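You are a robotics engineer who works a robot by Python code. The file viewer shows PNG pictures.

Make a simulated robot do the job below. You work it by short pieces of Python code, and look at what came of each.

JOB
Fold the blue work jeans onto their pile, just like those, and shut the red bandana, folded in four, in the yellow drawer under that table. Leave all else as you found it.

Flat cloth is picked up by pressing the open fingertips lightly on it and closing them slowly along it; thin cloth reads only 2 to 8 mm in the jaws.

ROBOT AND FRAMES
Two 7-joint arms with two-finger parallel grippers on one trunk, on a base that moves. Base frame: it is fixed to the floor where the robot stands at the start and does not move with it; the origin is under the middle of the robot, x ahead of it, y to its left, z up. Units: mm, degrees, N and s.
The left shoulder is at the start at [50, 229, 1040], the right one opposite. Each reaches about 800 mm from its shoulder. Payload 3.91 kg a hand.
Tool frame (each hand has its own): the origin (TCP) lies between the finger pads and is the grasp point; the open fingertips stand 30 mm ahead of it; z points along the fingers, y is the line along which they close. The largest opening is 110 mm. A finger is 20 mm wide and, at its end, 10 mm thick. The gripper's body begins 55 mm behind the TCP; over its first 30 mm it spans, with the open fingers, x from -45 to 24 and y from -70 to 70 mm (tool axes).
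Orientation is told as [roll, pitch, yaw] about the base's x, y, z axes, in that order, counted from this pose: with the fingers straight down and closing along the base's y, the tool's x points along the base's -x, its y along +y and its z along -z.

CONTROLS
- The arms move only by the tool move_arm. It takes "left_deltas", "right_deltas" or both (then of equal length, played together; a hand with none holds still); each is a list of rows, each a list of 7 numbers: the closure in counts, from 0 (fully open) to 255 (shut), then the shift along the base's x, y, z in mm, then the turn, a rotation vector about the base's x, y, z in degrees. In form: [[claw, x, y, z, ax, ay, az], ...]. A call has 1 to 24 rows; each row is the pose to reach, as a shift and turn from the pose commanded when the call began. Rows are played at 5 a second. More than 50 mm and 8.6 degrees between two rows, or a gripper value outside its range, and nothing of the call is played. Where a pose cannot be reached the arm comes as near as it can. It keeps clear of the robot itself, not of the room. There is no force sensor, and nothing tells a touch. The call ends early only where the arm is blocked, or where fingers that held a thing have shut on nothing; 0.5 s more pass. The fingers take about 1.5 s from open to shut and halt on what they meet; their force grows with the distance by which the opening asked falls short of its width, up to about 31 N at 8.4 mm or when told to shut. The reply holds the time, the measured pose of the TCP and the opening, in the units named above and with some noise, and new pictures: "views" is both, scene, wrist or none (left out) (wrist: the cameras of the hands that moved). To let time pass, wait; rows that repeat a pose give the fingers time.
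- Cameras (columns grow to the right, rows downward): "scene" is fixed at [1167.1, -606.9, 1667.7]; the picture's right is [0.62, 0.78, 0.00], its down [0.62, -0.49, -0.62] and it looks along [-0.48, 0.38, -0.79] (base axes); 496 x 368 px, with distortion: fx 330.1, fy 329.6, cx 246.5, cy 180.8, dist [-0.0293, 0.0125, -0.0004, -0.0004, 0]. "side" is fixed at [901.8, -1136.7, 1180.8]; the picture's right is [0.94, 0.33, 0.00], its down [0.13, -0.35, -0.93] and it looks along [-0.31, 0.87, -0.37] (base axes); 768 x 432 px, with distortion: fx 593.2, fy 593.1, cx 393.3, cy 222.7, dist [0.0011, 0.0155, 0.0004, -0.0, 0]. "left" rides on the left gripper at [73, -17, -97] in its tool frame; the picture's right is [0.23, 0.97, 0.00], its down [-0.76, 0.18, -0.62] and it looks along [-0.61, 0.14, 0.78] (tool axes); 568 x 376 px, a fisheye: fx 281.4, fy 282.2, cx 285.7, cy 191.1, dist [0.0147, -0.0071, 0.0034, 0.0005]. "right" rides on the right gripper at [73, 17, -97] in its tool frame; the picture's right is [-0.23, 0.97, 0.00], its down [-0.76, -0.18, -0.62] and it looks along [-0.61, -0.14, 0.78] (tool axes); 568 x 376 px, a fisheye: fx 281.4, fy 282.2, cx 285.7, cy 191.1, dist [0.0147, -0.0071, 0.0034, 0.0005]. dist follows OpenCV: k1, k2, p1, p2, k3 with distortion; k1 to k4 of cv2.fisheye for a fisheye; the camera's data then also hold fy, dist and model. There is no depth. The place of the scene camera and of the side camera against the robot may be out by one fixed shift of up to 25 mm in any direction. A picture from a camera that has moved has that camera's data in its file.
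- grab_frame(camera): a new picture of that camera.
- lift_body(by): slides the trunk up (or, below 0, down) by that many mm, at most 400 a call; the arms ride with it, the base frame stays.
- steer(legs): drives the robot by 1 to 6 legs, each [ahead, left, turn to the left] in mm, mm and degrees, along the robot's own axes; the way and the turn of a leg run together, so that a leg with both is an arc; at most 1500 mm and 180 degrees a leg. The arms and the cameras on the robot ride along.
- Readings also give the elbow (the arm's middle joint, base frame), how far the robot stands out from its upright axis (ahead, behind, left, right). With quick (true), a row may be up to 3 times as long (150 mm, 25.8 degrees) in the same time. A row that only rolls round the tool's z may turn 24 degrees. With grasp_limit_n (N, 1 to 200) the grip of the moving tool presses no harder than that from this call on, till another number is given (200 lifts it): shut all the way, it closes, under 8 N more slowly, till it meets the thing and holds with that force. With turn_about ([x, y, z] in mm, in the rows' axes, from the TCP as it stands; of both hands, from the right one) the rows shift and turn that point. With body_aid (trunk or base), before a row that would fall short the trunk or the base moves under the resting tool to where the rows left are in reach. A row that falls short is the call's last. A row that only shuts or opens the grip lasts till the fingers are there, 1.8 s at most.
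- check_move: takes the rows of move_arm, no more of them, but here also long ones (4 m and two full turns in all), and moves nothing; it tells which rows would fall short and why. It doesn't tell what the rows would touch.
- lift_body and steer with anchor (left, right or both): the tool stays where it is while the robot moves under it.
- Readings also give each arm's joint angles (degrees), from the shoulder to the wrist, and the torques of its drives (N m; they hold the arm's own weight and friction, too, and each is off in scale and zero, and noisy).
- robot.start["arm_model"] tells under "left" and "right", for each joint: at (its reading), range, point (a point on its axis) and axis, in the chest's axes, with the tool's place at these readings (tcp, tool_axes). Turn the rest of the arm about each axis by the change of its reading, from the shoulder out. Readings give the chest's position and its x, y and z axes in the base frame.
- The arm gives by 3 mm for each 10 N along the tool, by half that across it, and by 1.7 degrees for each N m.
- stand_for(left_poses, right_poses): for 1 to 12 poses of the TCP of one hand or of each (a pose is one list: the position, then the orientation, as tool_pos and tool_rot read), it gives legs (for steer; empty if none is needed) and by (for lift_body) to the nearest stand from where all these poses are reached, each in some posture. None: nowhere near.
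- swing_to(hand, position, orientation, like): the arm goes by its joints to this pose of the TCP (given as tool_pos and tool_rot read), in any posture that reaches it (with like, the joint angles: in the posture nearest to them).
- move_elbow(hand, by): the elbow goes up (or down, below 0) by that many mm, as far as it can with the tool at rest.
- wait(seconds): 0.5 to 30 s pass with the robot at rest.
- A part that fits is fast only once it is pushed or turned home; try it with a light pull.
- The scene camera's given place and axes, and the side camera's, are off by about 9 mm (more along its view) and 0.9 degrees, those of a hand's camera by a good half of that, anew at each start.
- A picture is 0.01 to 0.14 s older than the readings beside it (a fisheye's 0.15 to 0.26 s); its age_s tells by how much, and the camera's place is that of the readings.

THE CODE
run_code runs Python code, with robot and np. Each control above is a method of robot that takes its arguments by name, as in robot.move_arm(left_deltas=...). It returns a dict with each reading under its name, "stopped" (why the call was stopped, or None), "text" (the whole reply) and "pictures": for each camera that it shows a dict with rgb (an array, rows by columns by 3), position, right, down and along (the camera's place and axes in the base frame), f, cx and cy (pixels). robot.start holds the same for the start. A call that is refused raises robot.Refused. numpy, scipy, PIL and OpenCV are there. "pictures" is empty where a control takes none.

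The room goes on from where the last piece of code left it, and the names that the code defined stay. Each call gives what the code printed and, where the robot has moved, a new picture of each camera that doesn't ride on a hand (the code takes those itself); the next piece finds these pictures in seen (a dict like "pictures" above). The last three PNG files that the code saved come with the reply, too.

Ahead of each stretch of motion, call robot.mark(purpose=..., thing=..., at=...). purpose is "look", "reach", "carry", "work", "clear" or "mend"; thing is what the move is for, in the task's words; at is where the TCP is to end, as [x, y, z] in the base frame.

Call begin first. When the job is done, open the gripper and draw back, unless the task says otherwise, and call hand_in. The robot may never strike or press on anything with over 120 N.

Request:
begin()

```text
The code runs in /workdir/runs/start0.
time_s: 0.0
left_tool_pos: [539.5, 252.1, 1012.9]
left_tool_rot: [0.2, 0.2, 0.4]
left_opening: 110.0
left_joint angles: [118.0, 36.7, -106.7, 71.9, 110.9, -97.8, 33.8]
left_joint torques: [13.06, -2.49, 5.32, -1.87, 0.01, -0.09, -0.1]
left_elbow: [282.0, 399.1, 1156.9]
right_tool_pos: [374.8, -185.9, 985.9]
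right_tool_rot: [0.3, -0.3, -0.4]
right_opening: 110.0
right_joint angles: [114.6, 50.1, -92.2, 116.7, -68.4, 97.4, -111.8]
right_joint torques: [10.44, -2.05, 5.34, -1.45, 0.09, 0.0, 0.03]
right_elbow: [245.1, -454.0, 1128.0]
trunk travel left (down, up): [-260.0, 243.0]
robot x, y, heading: [-0.9, 2.2, -0.1]
stands out: [590.0, 300.0, 470.0, 520.0]
chest position: [-0.0, -0.1, 1039.5]
chest axes: [[1.0, 0.0, 0.0], [0.0, 1.0, 0.0], [0.0, 0.0, 1.0]]
at 0 s; pictures: scene, side
```

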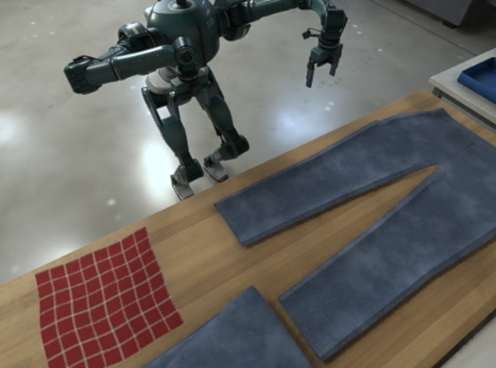

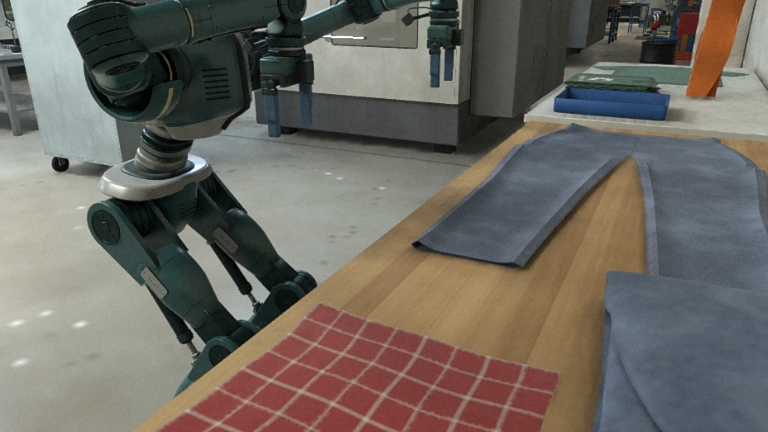

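```python
from PIL import Image
import cv2, json
print(robot.start.keys())
print(robot.start['text'])
print(robot.start['arm_model'])
fr={}
for c in ['scene','side','left','right']:
    r=robot.grab_frame(camera=c)
    p=r['pictures'][c]; fr[c]=p
    print(c,{k:v for k,v in p.items() if k!='rgb'})
def save(p,name,s=2):
    im=Image.fromarray(np.asarray(p['rgb'] if isinstance(p,dict) else p).astype(np.uint8))
    im=im.resize((int(im.width*s),int(im.height*s)),Image.LANCZOS); im.save(name)
save(fr['scene'],'scene.png',3);save(fr['left'],'left.png');save(fr['right'],'right.png')
```

```text
dict_keys(['stopped', 'text', 'time_s', 'left_tool_pos', 'left_tool_rot', 'left_opening', 'left_joint angles', 'left_joint torques', 'left_elbow', 'right_tool_pos', 'right_tool_rot', 'right_opening', 'right_joint angles', 'right_joint torques', 'right_elbow', 'trunk travel left (down, up)', 'robot x, y, heading', 'stands out', 'chest position', 'chest axes', 'pictures', 'arm_model'])
time_s: 0.0
left_tool_pos: [539.5, 252.1, 1012.9]
left_tool_rot: [0.2, 0.2, 0.4]
left_opening: 110.0
left_joint angles: [118.0, 36.7, -106.7, 71.9, 110.9, -97.8, 33.8]
left_joint torques: [13.06, -2.49, 5.32, -1.87, 0.01, -0.09, -0.1]
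left_elbow: [282.0, 399.1, 1156.9]
right_tool_pos: [374.8, -185.9, 985.9]
right_tool_rot: [0.3, -0.3, -0.4]
right_opening: 110.0
right_joint angles: [114.6, 50.1, -92.2, 116.7, -68.4, 97.4, -111.8]
right_joint torques: [10.44, -2.05, 5.34, -1.45, 0.09, 0.0, 0.03]
right_elbow: [245.1, -454.0, 1128.0]
trunk travel left (down, up): [-260.0, 243.0]
robot x, y, heading: [-0.9, 2.2, -0.1]
stands out: [590.0, 300.0, 470.0, 520.0]
chest position: [-0.0, -0.1, 1039.5]
chest axes: [[1.0, 0.0, 0.0], [0.0, 1.0, 0.0], [0.0, 0.0, 1.0]]
{'left': {'at': [118.0, 36.69, -106.7, 71.92, 110.87, -97.8, 33.75], 'range': [[-66.0, 170.0], [-23.0, 147.0], [-147.0, 147.0], [2.0, 144.0], [-164.0, 164.0], [-115.0, 115.0], [-172.0, 172.0]], 'point': [[50.0, 164.6, 0.0], [50.0, 229.0, 0.0], [115.8, 284.6, 35.0], [282.3, 398.8, 117.0], [371.3, 362.7, 136.6], [540.3, 251.5, 163.4], [540.1, 251.7, 108.4]], 'axis': [[0.0, -1.0, 0.0], [-0.4695, 0.0, 0.8829], [-0.708, -0.5974, -0.3765], [0.298, 0.2305, -0.9263], [-0.8283, 0.5448, -0.1309], [-0.5495, -0.8355, -0.0002], [0.0039, -0.0028, 1.0]], 'slides': [False, False, False, False, False, False, False], 'tcp': [539.5, 252.1, -26.6], 'tool_axes': [[-1.0, -0.0074, 0.0039], [-0.0074, 1.0, 0.0028], [-0.0039, 0.0028, -1.0]]}, 'right': {'at': [114.64, 50.13, -92.17, 116.74, -68.41, 97.4, -111.84], 'range': [[-66.0, 170.0], [-23.0, 147.0], [-147.0, 147.0], [2.0, 144.0], [-164.0, 164.0], [-115.0, 115.0], [-172.0, 172.0]], 'point': [[50.0, -164.6, 0.0], [50.0, -229.0, 0.0], [104.2, -300.4, 24.9], [244.9, -454.1, 88.6], [297.6, -374.0, 108.8], [374.0, -186.8, 136.3], [374.3, -186.6, 81.3]], 'axis': [[0.0, -1.0, 0.0], [0.4169, 0.0, -0.9089], [0.5826, -0.7675, 0.2673], [-0.3902, 0.0243, 0.9204], [0.3745, 0.9174, 0.1345], [-0.9257, 0.3783, -0.0026], [0.0046, 0.0044, -1.0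]], 'slides': [False, False, False, False, False, False, False], 'tcp': [374.9, -186.0, -53.7], 'tool_axes': [[-1.0, 0.0068, -0.0046], [0.0067, 1.0, 0.0044], [0.0046, 0.0044, -1.0]]}}
scene {'position': array([1167.1, -606.9, 1667.7]), 'right': array([0.6207, 0.784 , 0.    ]), 'down': array([ 0.6161, -0.4878, -0.6184]), 'along': array([-0.4849,  0.3839, -0.7858]), 'f': 330.1, 'cx': 246.5, 'cy': 180.8, 'fy': 329.6, 'dist': array([-0.0293,  0.0125, -0.0004, -0.0004,  0.    ]), 'model': 'radial', 'age_s': 0.024}
side {'position': array([  901.8, -1136.7,  1180.8]), 'right': array([0.9424, 0.3345, 0.    ]), 'down': array([ 0.1254, -0.3533, -0.9271]), 'along': array([-0.3101,  0.8736, -0.3749]), 'f': 593.2, 'cx': 393.3, 'cy': 222.7, 'fy': 593.1, 'dist': array([ 0.0011,  0.0155,  0.0004, -0.    ,  0.    ]), 'model': 'radial', 'age_s': 0.048}
left {'position': array([ 467.1,  233.4, 1111. ]), 'right': array([-0.2363,  0.9716,  0.0043]), 'down': array([0.7622, 0.1826, 0.621 ]), 'along': array([ 0.6027,  0.15  , -0.7837]), 'f': 281.4, 'cx': 285.7, 'cy': 191.1, 'fy': 282.2, 'dist': array([ 0.0147, -0.0071,  0.0034,  0.0005]), 'model': 'fisheye', 'age_s': 0.239}
right {'position': array([ 301.7, -168.9, 1082.8]), 'right': array([0.2319, 0.9727, 0.0059]), 'down': array([ 0.7577, -0.1845,  0.626 ]), 'along': array([ 0.61  , -0.1407, -0.7798]), 'f': 281.4, 'cx': 285.7, 'cy': 191.1, 'fy': 282.2, 'dist': array([ 0.0147, -0.0071,  0.0034,  0.0005]), 'model': 'fisheye', 'age_s': 0.237}
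at 0 s; pictures: scene.png, left.png, right.png
```

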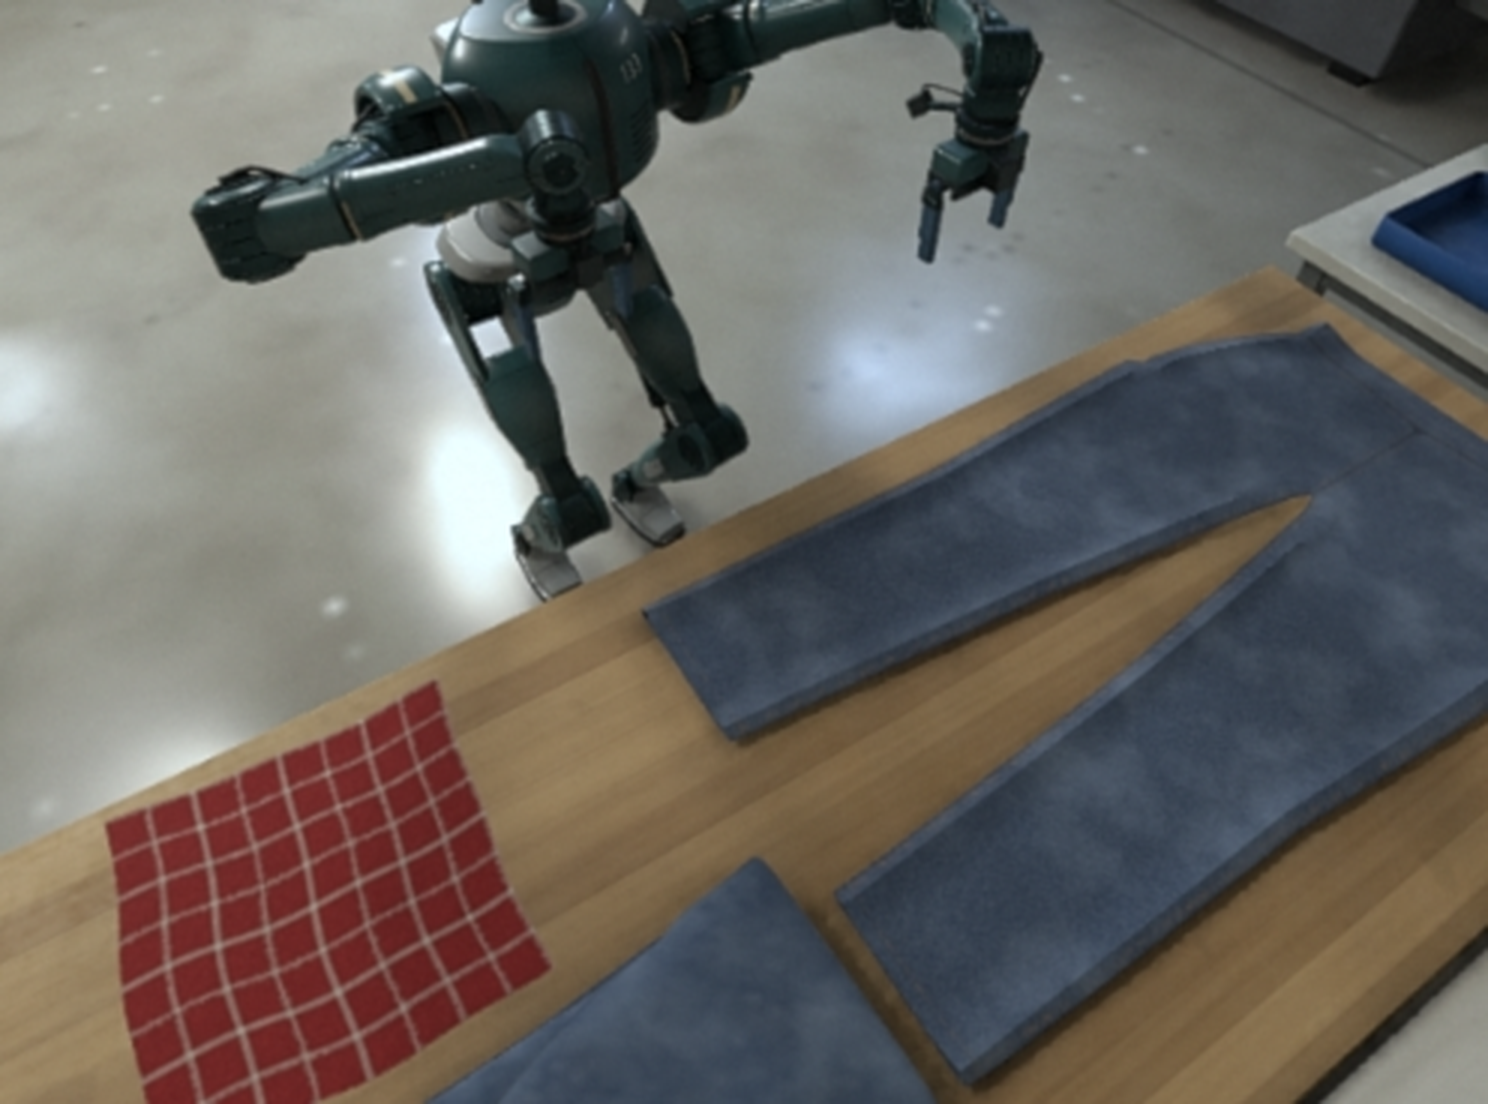

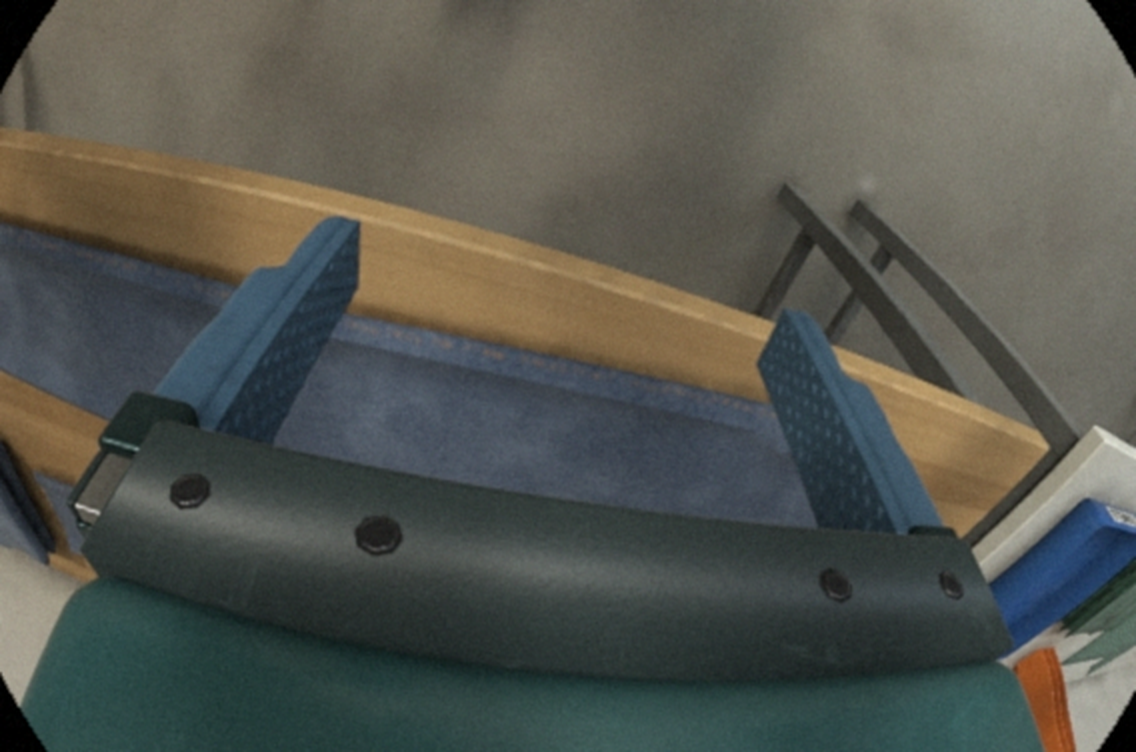

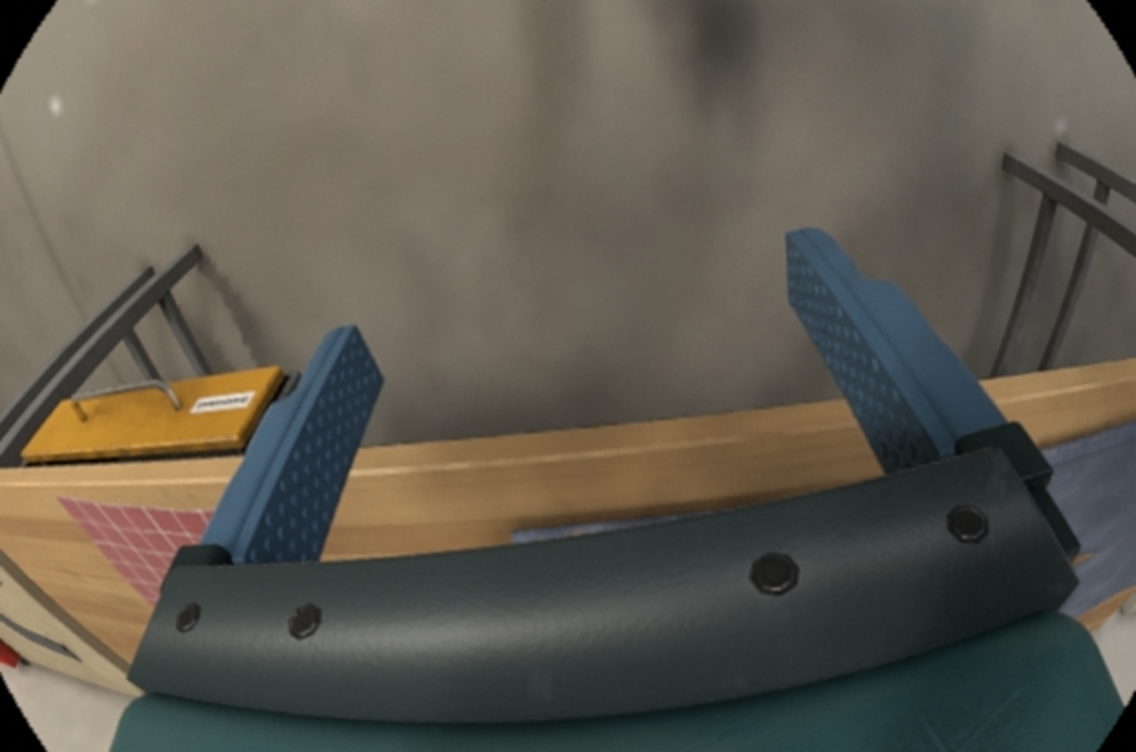

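```python
from scipy.spatial.transform import Rotation as Rot
def Kd(p):
    return np.array([[p['f'],0,p['cx']],[0,p['fy'],p['cy']],[0,0,1.]]),np.array(p['dist'],float)
def camR(p):
    R=np.array([p['right'],p['down'],p['along']],float); u,s,vt=np.linalg.svd(R); return u@vt
def ray(p,uv):
    K,d=Kd(p); a=np.array(uv,float).reshape(-1,1,2)
    n=(cv2.fisheye.undistortPoints(a,K,d) if p['model']=='fisheye' else cv2.undistortPoints(a,K,d)).reshape(-1,2)
    v=np.c_[n,np.ones(len(n))]@camR(p); v/=np.linalg.norm(v,axis=1)[:,None]
    return v[0] if np.ndim(uv)==1 else v
def onz(p,uv,z):
    v=ray(p,uv); o=np.array(p['position'],float)
    t=(z-o[2])/v[...,2]
    return o+v*t[...,None] if v.ndim==2 else o+v*t
def proj(p,P):
    K,d=Kd(p); Q=(np.array(P,float).reshape(-1,3)-p['position'])@camR(p).T
    if p['model']=='fisheye':
        r=np.hypot(Q[:,0],Q[:,1]); th=np.arctan2(r,Q[:,2]); td=th*(1+d[0]*th**2+d[1]*th**4+d[2]*th**6+d[3]*th**8)
        s=td/np.maximum(r,1e-9); uv=np.c_[K[0,0]*Q[:,0]*s+K[0,2],K[1,1]*Q[:,1]*s+K[1,2]]
    else:
        x=Q[:,0]/Q[:,2];y=Q[:,1]/Q[:,2];r2=x*x+y*y;k=1+d[0]*r2+d[1]*r2**2+d[4]*r2**3
        uv=np.c_[K[0,0]*(x*k+2*d[2]*x*y+d[3]*(r2+2*x*x))+K[0,2],K[1,1]*(y*k+d[2]*(r2+2*y*y)+2*d[3]*x*y)+K[1,2]]
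        uv[Q[:,2]<=0]=-1e4
    return uv[0] if np.ndim(P)==1 else uv
def tri(obs):
    A=np.zeros((3,3));b=np.zeros(3);L=[]
    for p,uv in obs:
        v=ray(p,uv);o=np.array(p['position'],float);M=np.eye(3)-np.outer(v,v);A+=M;b+=M@o;L.append((M,o))
    X=np.linalg.solve(A,b); return X.round(1),[round(float(np.linalg.norm(M@(X-o))),1) for M,o in L]
def crop(p,box,name,s=4,grid=20):
    from PIL import ImageDraw
    im=Image.fromarray(np.asarray(p['rgb']).astype(np.uint8)).crop(box)
    im=im.resize((int(im.width*s),int(im.height*s)),Image.BICUBIC)
    d=ImageDraw.Draw(im)
    if grid:
        for u in range((box[0]//grid+1)*grid,box[2],grid):
            x=(u+.5-box[0])*s; d.line([x,0,x,8],fill=(255,255,0)); d.text((x+2,8),str(u),fill=(255,255,0))
        for v in range((box[1]//grid+1)*grid,box[3],grid):
            y=(v+.5-box[1])*s; d.line([0,y,8,y],fill=(255,255,0)); d.text((10,y-4),str(v),fill=(255,255,0))
    im.save(name)
save(fr['side'],'side.png',2)
S,D=fr['scene'],fr['side']
for n,a,b in [('band far-left near',(145.3,227),(319.5,303.5)),('band 2',(183.5,322),(558.5,373)),('near hem out',(214.5,203.5),(412,243)),('near hem in',(245,246.5),(524,267)),('crotch',(436.5,165),(632,153.5)),('pile corner',(252,285.5),(607,271)),('table corner',(423,88.5),(525,122))]:
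    print(n,tri([(S,a),(D,b)]))
```

```text
band far-left near (array([ 582.9, -532.7,  796.3]), [3.3, 3.3])
band 2 (array([ 890.1, -588.2,  800.4]), [1.8, 1.8])
near hem out (array([ 642.3, -320. ,  800.5]), [1.1, 1.1])
near hem in (array([ 819.2, -335.9,  795.4]), [1.8, 1.8])
crotch (array([984.5, 397.4, 789.5]), [3.7, 3.7])
pile corner (array([ 932.1, -403. ,  838.4]), [0.3, 0.3])
table corner (array([674.2, 807.6, 757.1]), [9.1, 9.1])
at 0 s; pictures: side.png
```

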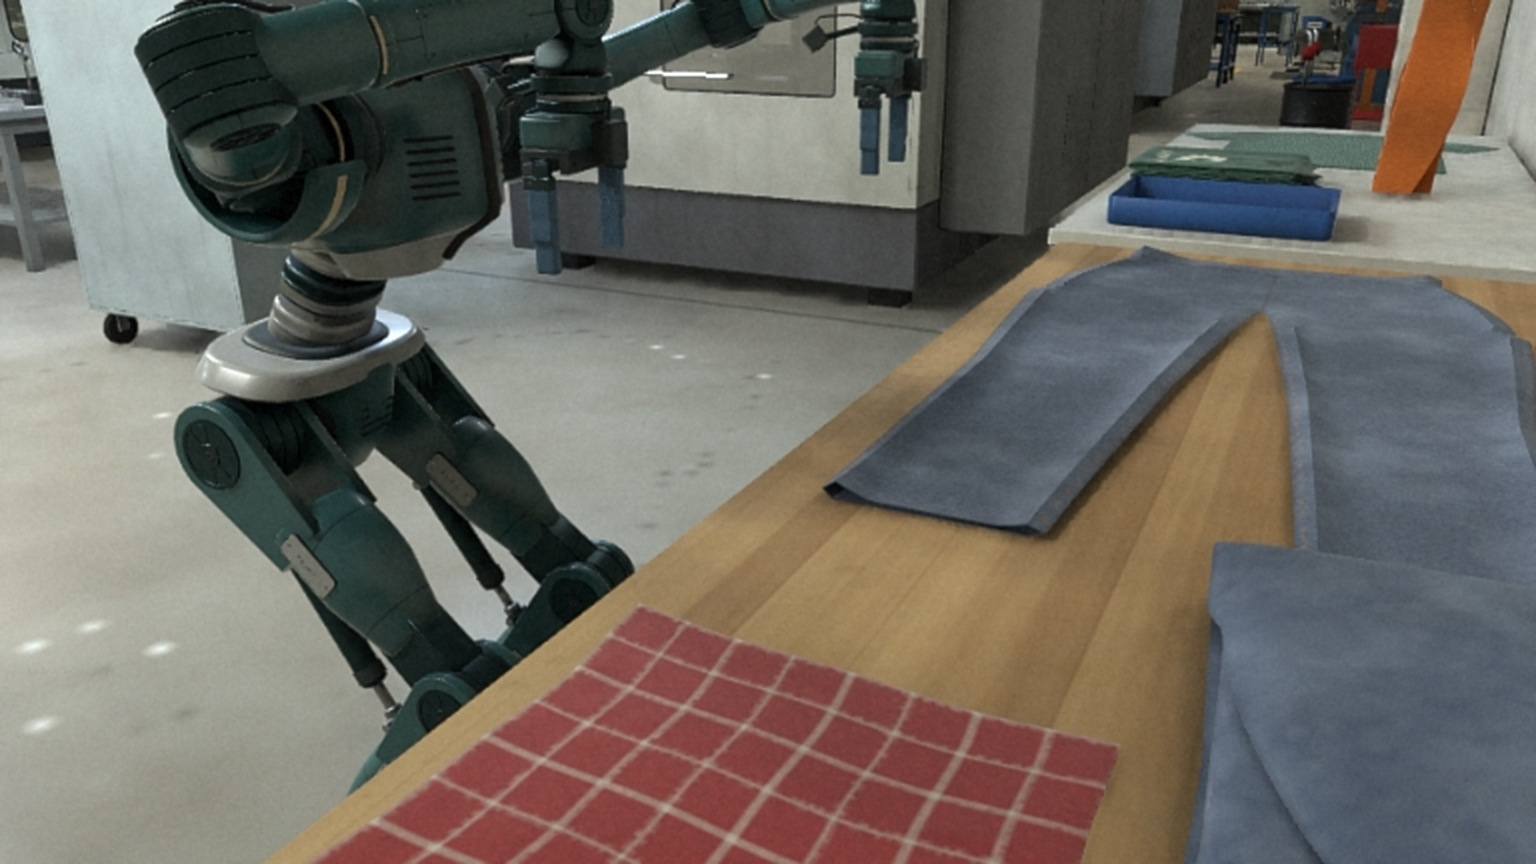

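```python
from PIL import ImageDraw
def ortho(p,z,xr=(450,1450),yr=(-1200,900),s=0.7,name=None,grid=100,pts=None):
    # image: up = +x, left = +y
    xs=np.arange(xr[1],xr[0],-1/s); ys=np.arange(yr[1],yr[0],-1/s)
    X,Y=np.meshgrid(xs,ys,indexing='ij')
    uv=proj(p,np.c_[X.ravel(),Y.ravel(),np.full(X.size,z)]).astype(np.float32)
    im=cv2.remap(np.asarray(p['rgb']).astype(np.uint8),uv[:,0].reshape(X.shape),uv[:,1].reshape(X.shape),cv2.INTER_CUBIC)
    im=Image.fromarray(im); d=ImageDraw.Draw(im,'RGBA')
    if grid:
        for x in range(int(np.ceil(xr[0]/grid))*grid,int(xr[1]),grid):
            r=(xr[1]-x)*s; d.line([0,r,im.width,r],fill=(255,255,0,60)); d.text((2,r-11),str(x),fill=(255,255,0))
        for y in range(int(np.ceil(yr[0]/grid))*grid,int(yr[1]),grid):
            c=(yr[1]-y)*s; d.line([c,0,c,im.height],fill=(255,255,0,60)); d.text((c+2,2),str(y),fill=(255,255,0))
    if pts is not None:
        for q in pts:
            c=(yr[1]-q[1])*s;r=(xr[1]-q[0])*s; d.ellipse([c-3,r-3,c+3,r+3],outline=(0,255,0))
    if name: im.save(name)
    return im
ortho(S,795,name='o1.png');ortho(D,795,name='o2.png')
```

```text
at 0 s; pictures: o1.png, o2.png
```

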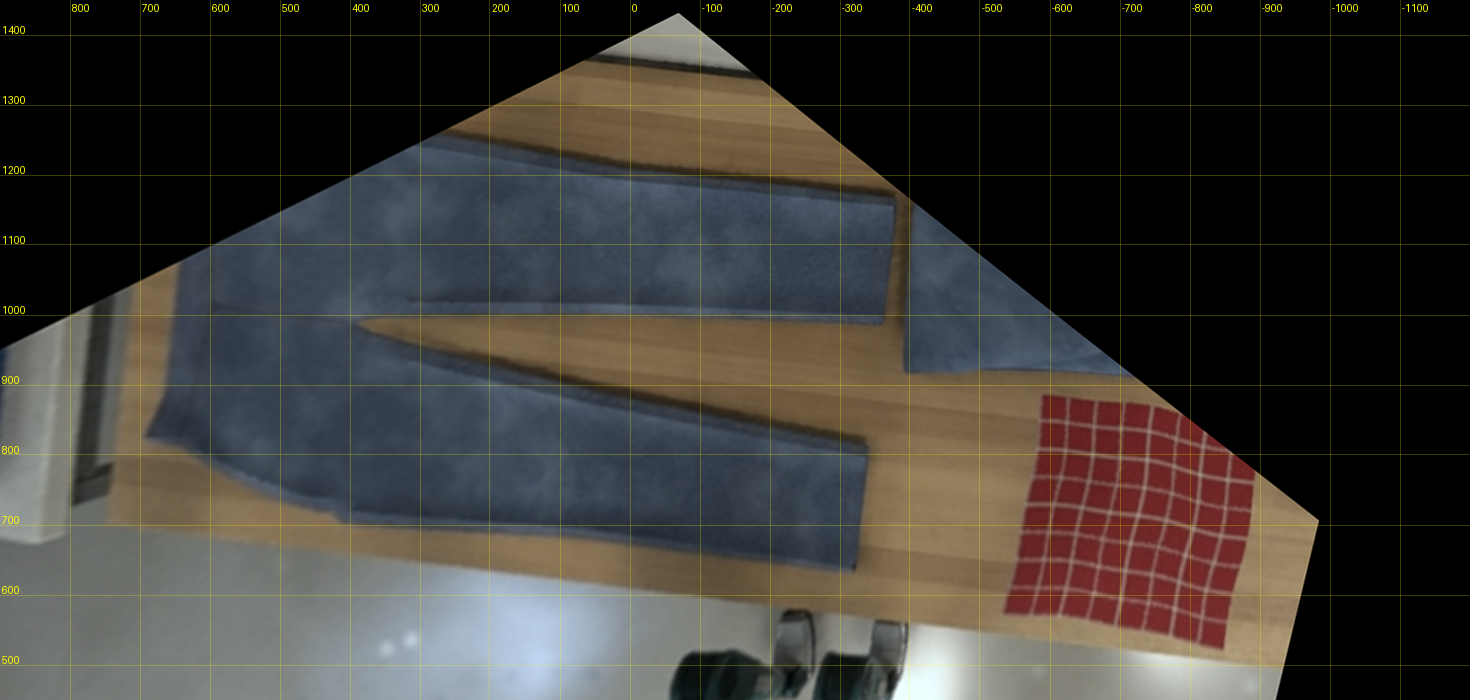

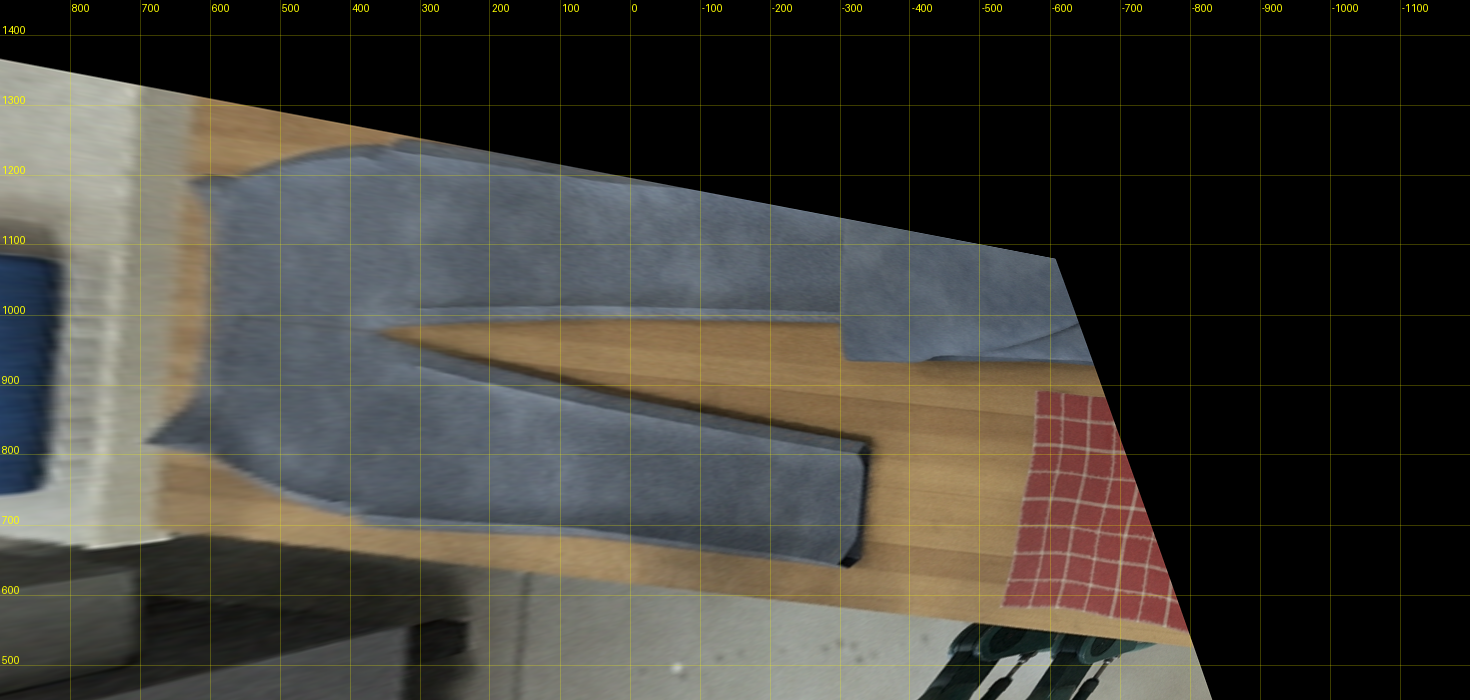

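```python
def avg(cam,n=6):
    a=[];
    for i in range(n):
        p=robot.grab_frame(camera=cam)['pictures'][cam]; a.append(np.asarray(p['rgb']).astype(float))
    q=dict(p); q['rgb']=np.mean(a,0); return q
S=avg('scene');D=avg('side');R0=avg('right');L0=avg('left')
def gam(p,g=0.7,k=1.0):
    q=dict(p); q['rgb']=np.clip(255*(np.asarray(p['rgb'])/255.*k)**g,0,255); return q
crop(gam(D),(560,240,768,432),'c1.png',5)
crop(gam(S),(110,260,360,368),'c2.png',6)
crop(gam(L0),(0,180,120,330),'c3.png',7)
```

```text
at 0 s; pictures: c1.png, c2.png, c3.png
```

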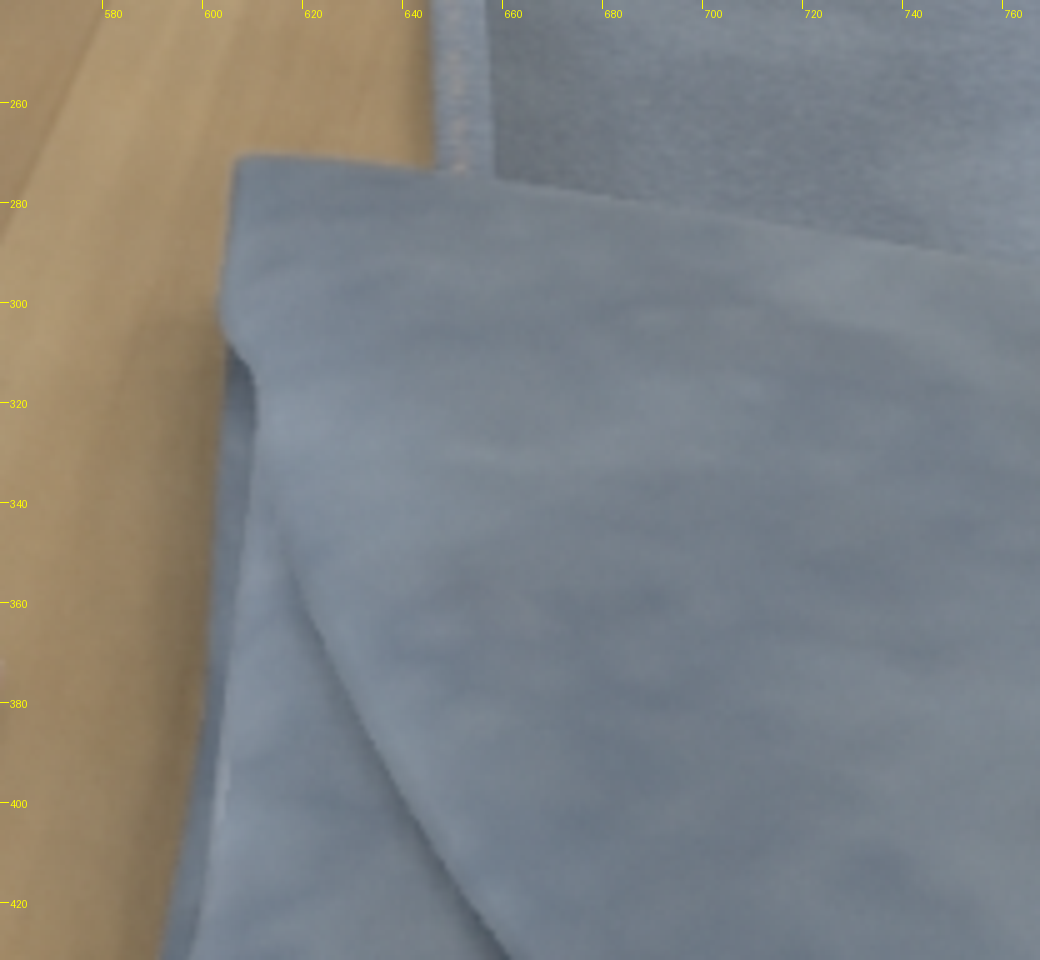

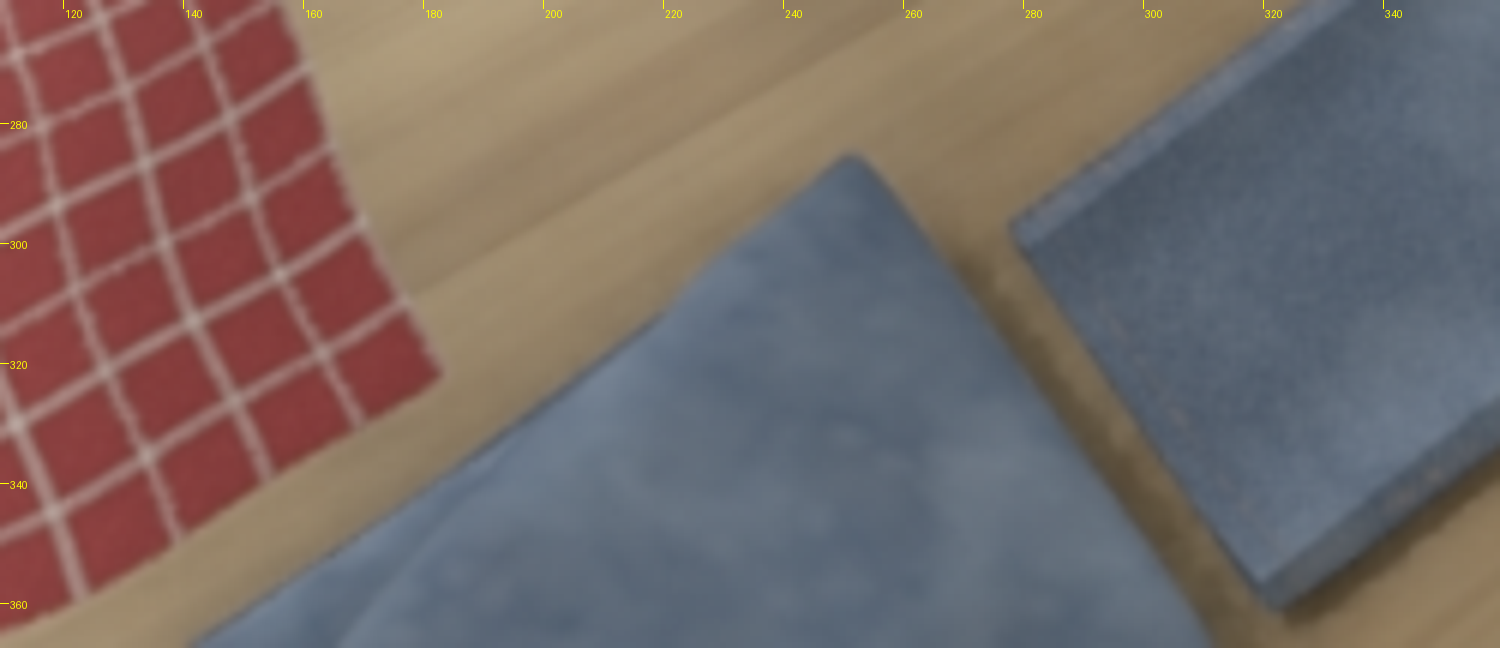

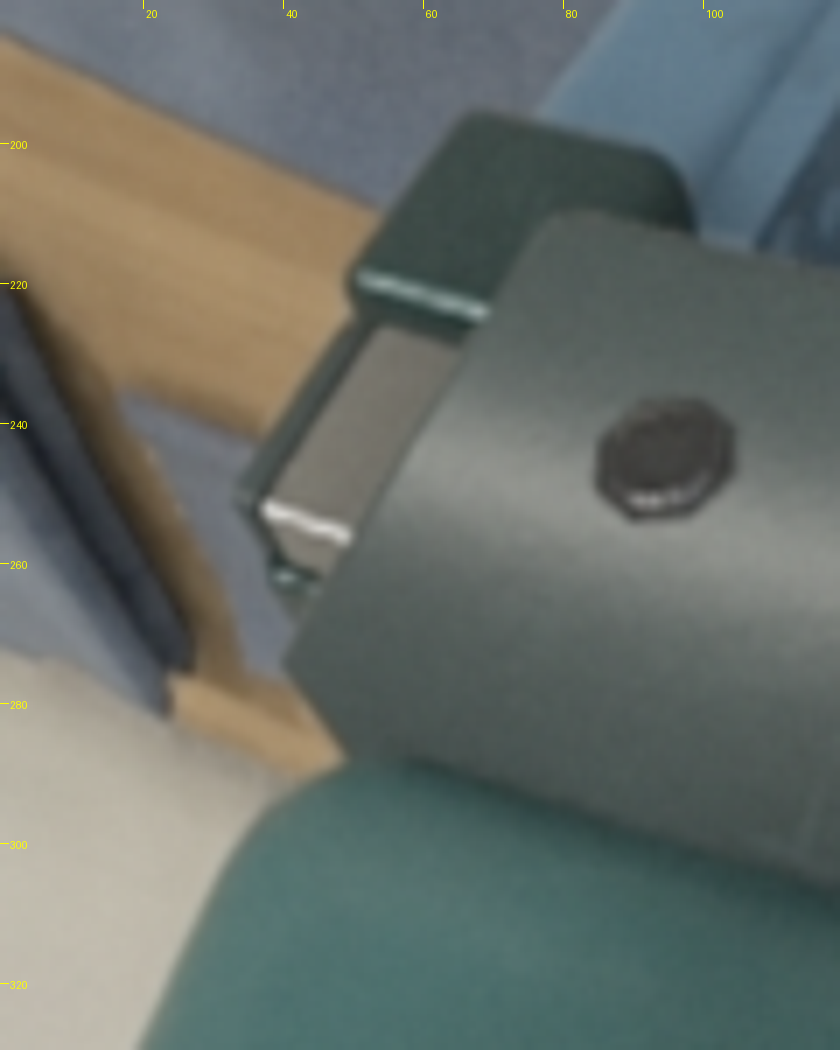

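```python
def ony(p,uv,y):
    v=ray(p,uv); o=np.array(p['position'],float); return (o+v*(y-o[1])/v[1]).round(0)
for n,uv,y in [('chest front',(251,90),0),('chest low',(228,132),0),('pelvis front',(212,168),0),('pelvis back',(99,187),-60),('knee R',(245,350),-110),('knee L',(316,285),110),('hip R',(104,222),-150)]:
    print(n,ony(D,uv,y))
print('feet',onz(S,(182,200),30).round(),onz(S,(222,181),30).round())
for z in (795,):
    print('edge S',[onz(S,uv,z).round() for uv in [(0,285),(182,200),(423,88.5)]])
    print('edge R',[onz(R0,uv,z).round() for uv in [(20,240),(200,234),(400,214),(560,193)]])
    print('edge L',[onz(L0,uv,z).round() for uv in [(20,74),(200,111),(350,157),(523,224)]])
crop(gam(R0),(0,100,180,376),'c1.png',5)
ortho(gam(D),838,xr=(850,1350),yr=(-900,-300),s=1.6,name='c2.png')
ortho(gam(S),838,xr=(850,1350),yr=(-900,-300),s=1.6,name='c3.png')
```

```text
chest front [167.   0. 963.]
chest low [ 96.   0. 863.]
pelvis front [ 40.   0. 772.]
pelvis back [-257.  -60.  710.]
knee R [ 156. -110.  356.]
knee L [242. 110. 438.]
hip R [-166. -150.  662.]
feet [  31. -204.   30.] [62. 71. 30.]
edge S [array([ 496., -931.,  795.]), array([ 561., -392.,  795.]), array([705., 743., 795.])]
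edge R [array([ 522., -866.,  795.]), array([ 578., -370.,  795.]), array([610., -65., 795.]), array([660., 305., 795.])]
edge L [array([ 588., -140.,  795.]), array([613., 162., 795.]), array([634., 364., 795.]), array([678., 817., 795.])]
at 0 s; pictures: c1.png, c2.png, c3.png
```

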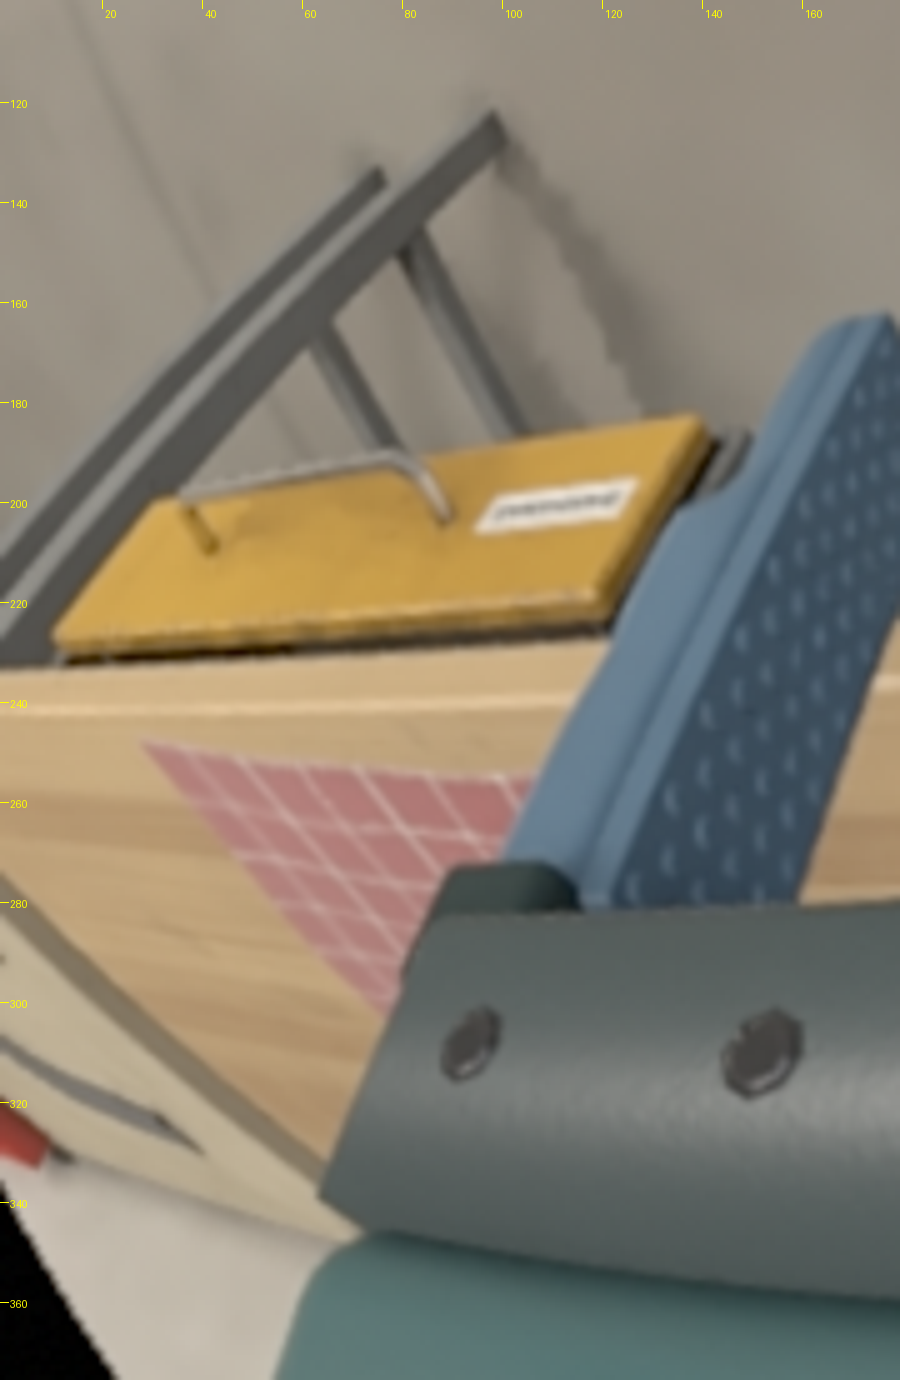

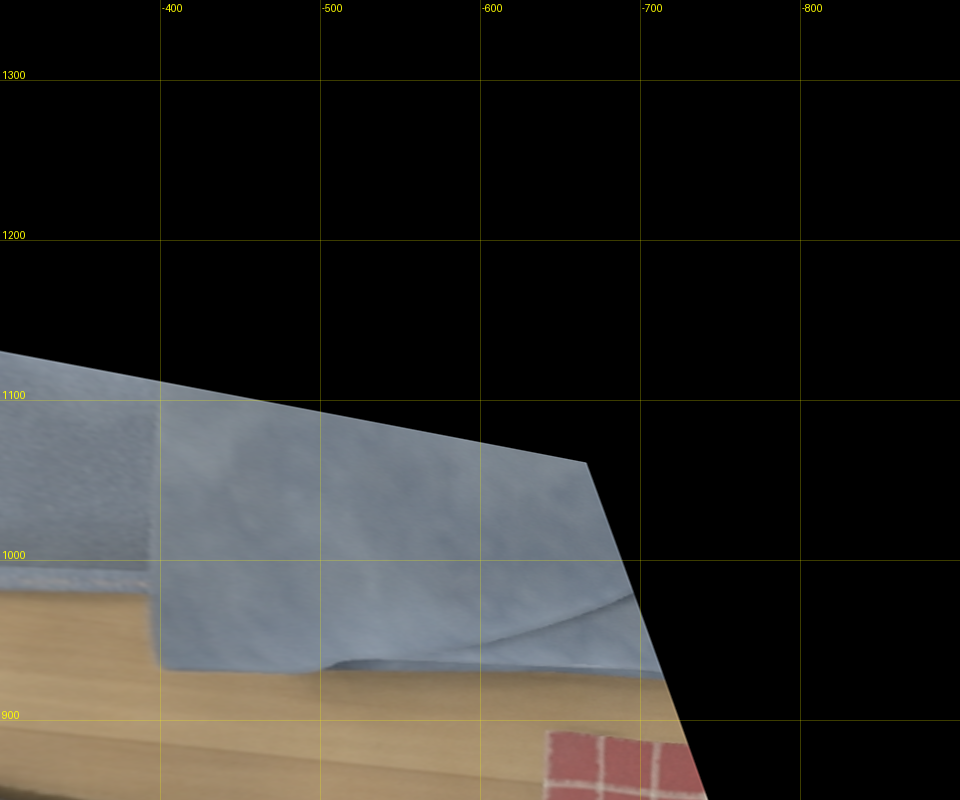

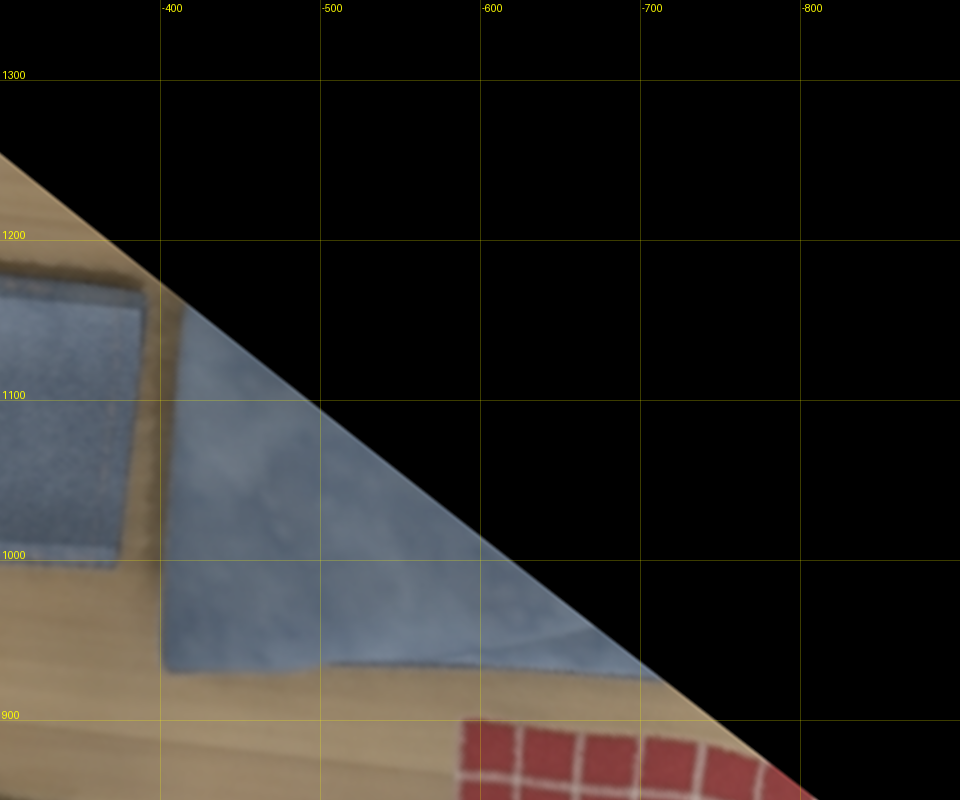

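```python
from scipy.optimize import least_squares
AM=robot.start['arm_model']
R_0=np.diag([-1.,1,-1])
def rpy2R(r): return Rot.from_euler('xyz',r,degrees=True).as_matrix()@R_0
def R2rpy(R): return Rot.from_matrix(R@R_0.T).as_euler('xyz',degrees=True)
def fk(h,q,full=False):
    m=AM[h];R=np.eye(3);t=np.zeros(3);P=[]
    for i in range(7):
        a=np.array(m['axis'][i]);a=a/np.linalg.norm(a);p=np.array(m['point'][i])
        P.append(R@p+t)
        Ri=Rot.from_rotvec(a*np.radians(q[i]-m['at'][i])).as_matrix()
        t=R@(p-Ri@p)+t;R=R@Ri
    T=np.array(m['tool_axes']).T
    return (R@np.array(m['tcp'])+t,R@T,P) if full else (R@np.array(m['tcp'])+t,R@T)
def ik(h,p,R,q0=None):
    m=AM[h];lo,hi=np.array(m['range']).T;q0=np.array(m['at'] if q0 is None else q0,float)
    def f(q):
        a,B=fk(h,q);return np.r_[a-p,Rot.from_matrix(B@R.T).as_rotvec()*300,(q-q0)*0.005]
    r=least_squares(f,np.clip(q0,lo+2.1,hi-2.1),bounds=(lo+2,hi-2),max_nfev=60)
    return r.x,np.linalg.norm(r.fun[:6])
TH=np.radians(-6.4)
RT=Rot.from_euler('z',TH).as_matrix()
def T2B(p): return np.array(p,float)@RT.T
def B2T(p): return np.array(p,float)@RT
def Rt(pitch=0,yaw=0,roll=0):
    "table-frame orientation: yaw about the vertical first (spin), then lean: pitch>0 fingers point ahead, roll>0 fingers point left"
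    return Rot.from_euler('x',roll,degrees=True).as_matrix()@Rot.from_euler('y',-pitch,degrees=True).as_matrix()@Rot.from_euler('z',yaw,degrees=True).as_matrix()@R_0
for n,uv in [('near waist',(443,108)),('near hip',(377,120)),('near hem out',(214.5,203.5)),('near hem in',(245,246.5)),('far hem in',(278,298)),('far hem out',(322,361)),('crotch',(436.5,165)),('waist mid',(476,141))]:
    print(n,B2T(onz(S,uv,797)).round())
print('edge',[B2T(onz(S,uv,795)).round() for uv in [(0,285),(182,200),(423,88.5)]])
print([B2T(onz(R0,uv,795)).round() for uv in [(20,242),(200,236.5),(400,216),(560,195)]])
print([B2T(onz(L0,uv,795)).round() for uv in [(20,74),(200,111),(350,157),(523,224)]])
st=np.array([470,240,1040.])
for pitch in (0,15,25,35,45):
    for h,p in [('left',[1115,720,825]),('left',[1150,660,825]),('right',[1195,-230,825])]:
        R=Rt(pitch); tip=np.array(p)-[0,0,30]; tcp=tip-30*R[:,2]
        q,e=ik(h,tcp-st,R); print(pitch,h,p,round(e),q.round())
```

```text
near waist [751. 778. 797.]
near hip [660. 489. 797.]
near hem out [ 670. -245.  797.]
near hem in [ 850. -243.  797.]
far hem in [1024. -248.  797.]
far hem out [1201. -246.  797.]
crotch [940. 495. 797.]
waist mid [942. 723. 797.]
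edge [array([ 597., -870.,  795.]), array([ 602., -327.,  795.]), array([617., 817., 795.])]
[array([ 622., -811.,  795.]), array([ 622., -305.,  795.]), array([618.,   4., 795.]), array([627., 381., 795.])]
[array([600., -74., 795.]), array([591., 230., 795.]), array([589., 432., 795.]), array([583., 887., 795.])]
0 left [1115, 720, 825] 30 [  88.   26. -102.    8.  102.  -84.  -19.]
0 left [1150, 660, 825] 40 [  88.   20. -103.    8.  103.  -83.  -13.]
0 right [1195, -230, 825] 116 [  90.   34.  -99.   36.  -90.   75. -170.]
15 left [1115, 720, 825] 0 [  92.   41. -108.   34.  107.  -67.   -9.]
15 left [1150, 660, 825] 0 [  90.   30. -107.   24.  108.  -69.   -7.]
15 right [1195, -230, 825] 77 [  90.   38. -100.   41.  -90.   63. -170.]
25 left [1115, 720, 825] 0 [  94.   52. -109.   53.  102.  -54.    0.]
25 left [1150, 660, 825] 0 [  93.   43. -109.   49.  100.  -54.    6.]
25 right [1195, -230, 825] 54 [  89.   42. -101.   44.  -90.   53. -170.]
35 left [1115, 720, 825] 0 [  94.   59. -110.   65.   95.  -41.    7.]
35 left [1150, 660, 825] 0 [  93.   50. -110.   62.   91.  -42.   16.]
35 right [1195, -230, 825] 34 [  88.   45. -102.   49.  -90.   42. -170.]
45 left [1115, 720, 825] 0 [  94.   64. -113.   73.   86.  -27.   16.]
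45 left [1150, 660, 825] 0 [  93.   55. -112.   71.   77.  -29.   29.]
45 right [1195, -230, 825] 17 [  86.   49. -104.   52.  -90.   30. -170.]
at 0 s; pictures: none, as the robot has not moved
```

```python
def overlay(p,lines,name,box=None,s=3):
    rgb=np.asarray(p['rgb']).astype(np.uint8)
    if box is None: box=(0,0,rgb.shape[1],rgb.shape[0])
    im=Image.fromarray(rgb).crop(box); im=im.resize((int(im.width*s),int(im.height*s)),Image.BICUBIC); d=ImageDraw.Draw(im)
    for L in lines:
        col=L[1] if isinstance(L,tuple) else (0,255,0); P=np.array(L[0] if isinstance(L,tuple) else L,float).reshape(-1,3)
        if len(P)>1:
            Q=np.vstack([np.linspace(P[i],P[i+1],12) for i in range(len(P)-1)])
            uv=(proj(p,Q)+.5-np.array(box[:2]))*s; d.line([tuple(x) for x in uv],fill=col)
        else:
            uv=(proj(p,P)[0]+.5-np.array(box[:2]))*s; d.ellipse([uv[0]-4,uv[1]-4,uv[0]+4,uv[1]+4],outline=col)
    im.save(name)
ls=[([[x,-150,z],[x,150,z]],c) for x,c in ((100,(255,255,0)),(140,(255,0,0))) for z in (755,795)]+[([[140,0,300],[140,0,1100]],(255,0,0)),([[0,0,300],[0,0,1100]],(0,255,0))]
overlay(gam(D),ls,'c1.png',(60,0,360,400),3)
overlay(gam(S),ls,'c2.png',(100,0,280,210),5)
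for v0 in (140,170,200):
  st=np.array([470,v0,1040.])
  for pitch in (15,25,35,45):
    o=[]
    for h,p in [('left',[1115,715,825]),('right',[1190,-215,825])]:
        R=Rt(pitch); tip=np.array(p)-[0,0,30]; tcp=tip-30*R[:,2]
        q,e=ik(h,tcp-st,R); o.append((h,round(e),q.round().tolist()))
    print(v0,pitch,o)
```

```text
140 15 [('left', 25, [86.0, 36.0, -90.0, 8.0, 99.0, -71.0, -30.0]), ('right', 31, [88.0, 28.0, -95.0, 35.0, -90.0, 68.0, -170.0])]
140 25 [('left', 0, [85.0, 38.0, -96.0, 8.0, 112.0, -64.0, -34.0]), ('right', 5, [88.0, 31.0, -96.0, 40.0, -90.0, 59.0, -170.0])]
140 35 [('left', 0, [87.0, 56.0, -101.0, 40.0, 112.0, -47.0, -22.0]), ('right', 0, [90.0, 39.0, -105.0, 54.0, -93.0, 44.0, -160.0])]
140 45 [('left', 0, [84.0, 63.0, -100.0, 52.0, 113.0, -33.0, -21.0]), ('right', 0, [100.0, 40.0, -128.0, 65.0, -98.0, 24.0, -140.0])]
170 15 [('left', 12, [87.0, 34.0, -93.0, 8.0, 102.0, -72.0, -28.0]), ('right', 41, [89.0, 31.0, -96.0, 37.0, -90.0, 67.0, -170.0])]
170 25 [('left', 0, [90.0, 48.0, -104.0, 34.0, 110.0, -58.0, -18.0]), ('right', 16, [88.0, 35.0, -97.0, 42.0, -90.0, 57.0, -170.0])]
170 35 [('left', 0, [90.0, 58.0, -105.0, 50.0, 107.0, -44.0, -12.0]), ('right', 0, [88.0, 40.0, -101.0, 50.0, -91.0, 45.0, -167.0])]
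170 45 [('left', 0, [88.0, 64.0, -105.0, 60.0, 105.0, -30.0, -10.0]), ('right', 0, [95.0, 44.0, -119.0, 61.0, -95.0, 27.0, -151.0])]
200 15 [('left', 0, [89.0, 35.0, -105.0, 14.0, 111.0, -71.0, -22.0]), ('right', 52, [89.0, 34.0, -97.0, 39.0, -90.0, 66.0, -170.0])]
200 25 [('left', 0, [92.0, 51.0, -107.0, 45.0, 106.0, -55.0, -9.0]), ('right', 28, [88.0, 38.0, -98.0, 44.0, -90.0, 56.0, -170.0])]
200 35 [('left', 0, [92.0, 59.0, -108.0, 58.0, 102.0, -42.0, -3.0]), ('right', 7, [87.0, 42.0, -100.0, 49.0, -90.0, 45.0, -170.0])]
200 45 [('left', 0, [91.0, 64.0, -110.0, 67.0, 97.0, -28.0, 2.0]), ('right', 0, [89.0, 47.0, -108.0, 57.0, -93.0, 30.0, -162.0])]
at 0 s; pictures: c1.png, c2.png
```

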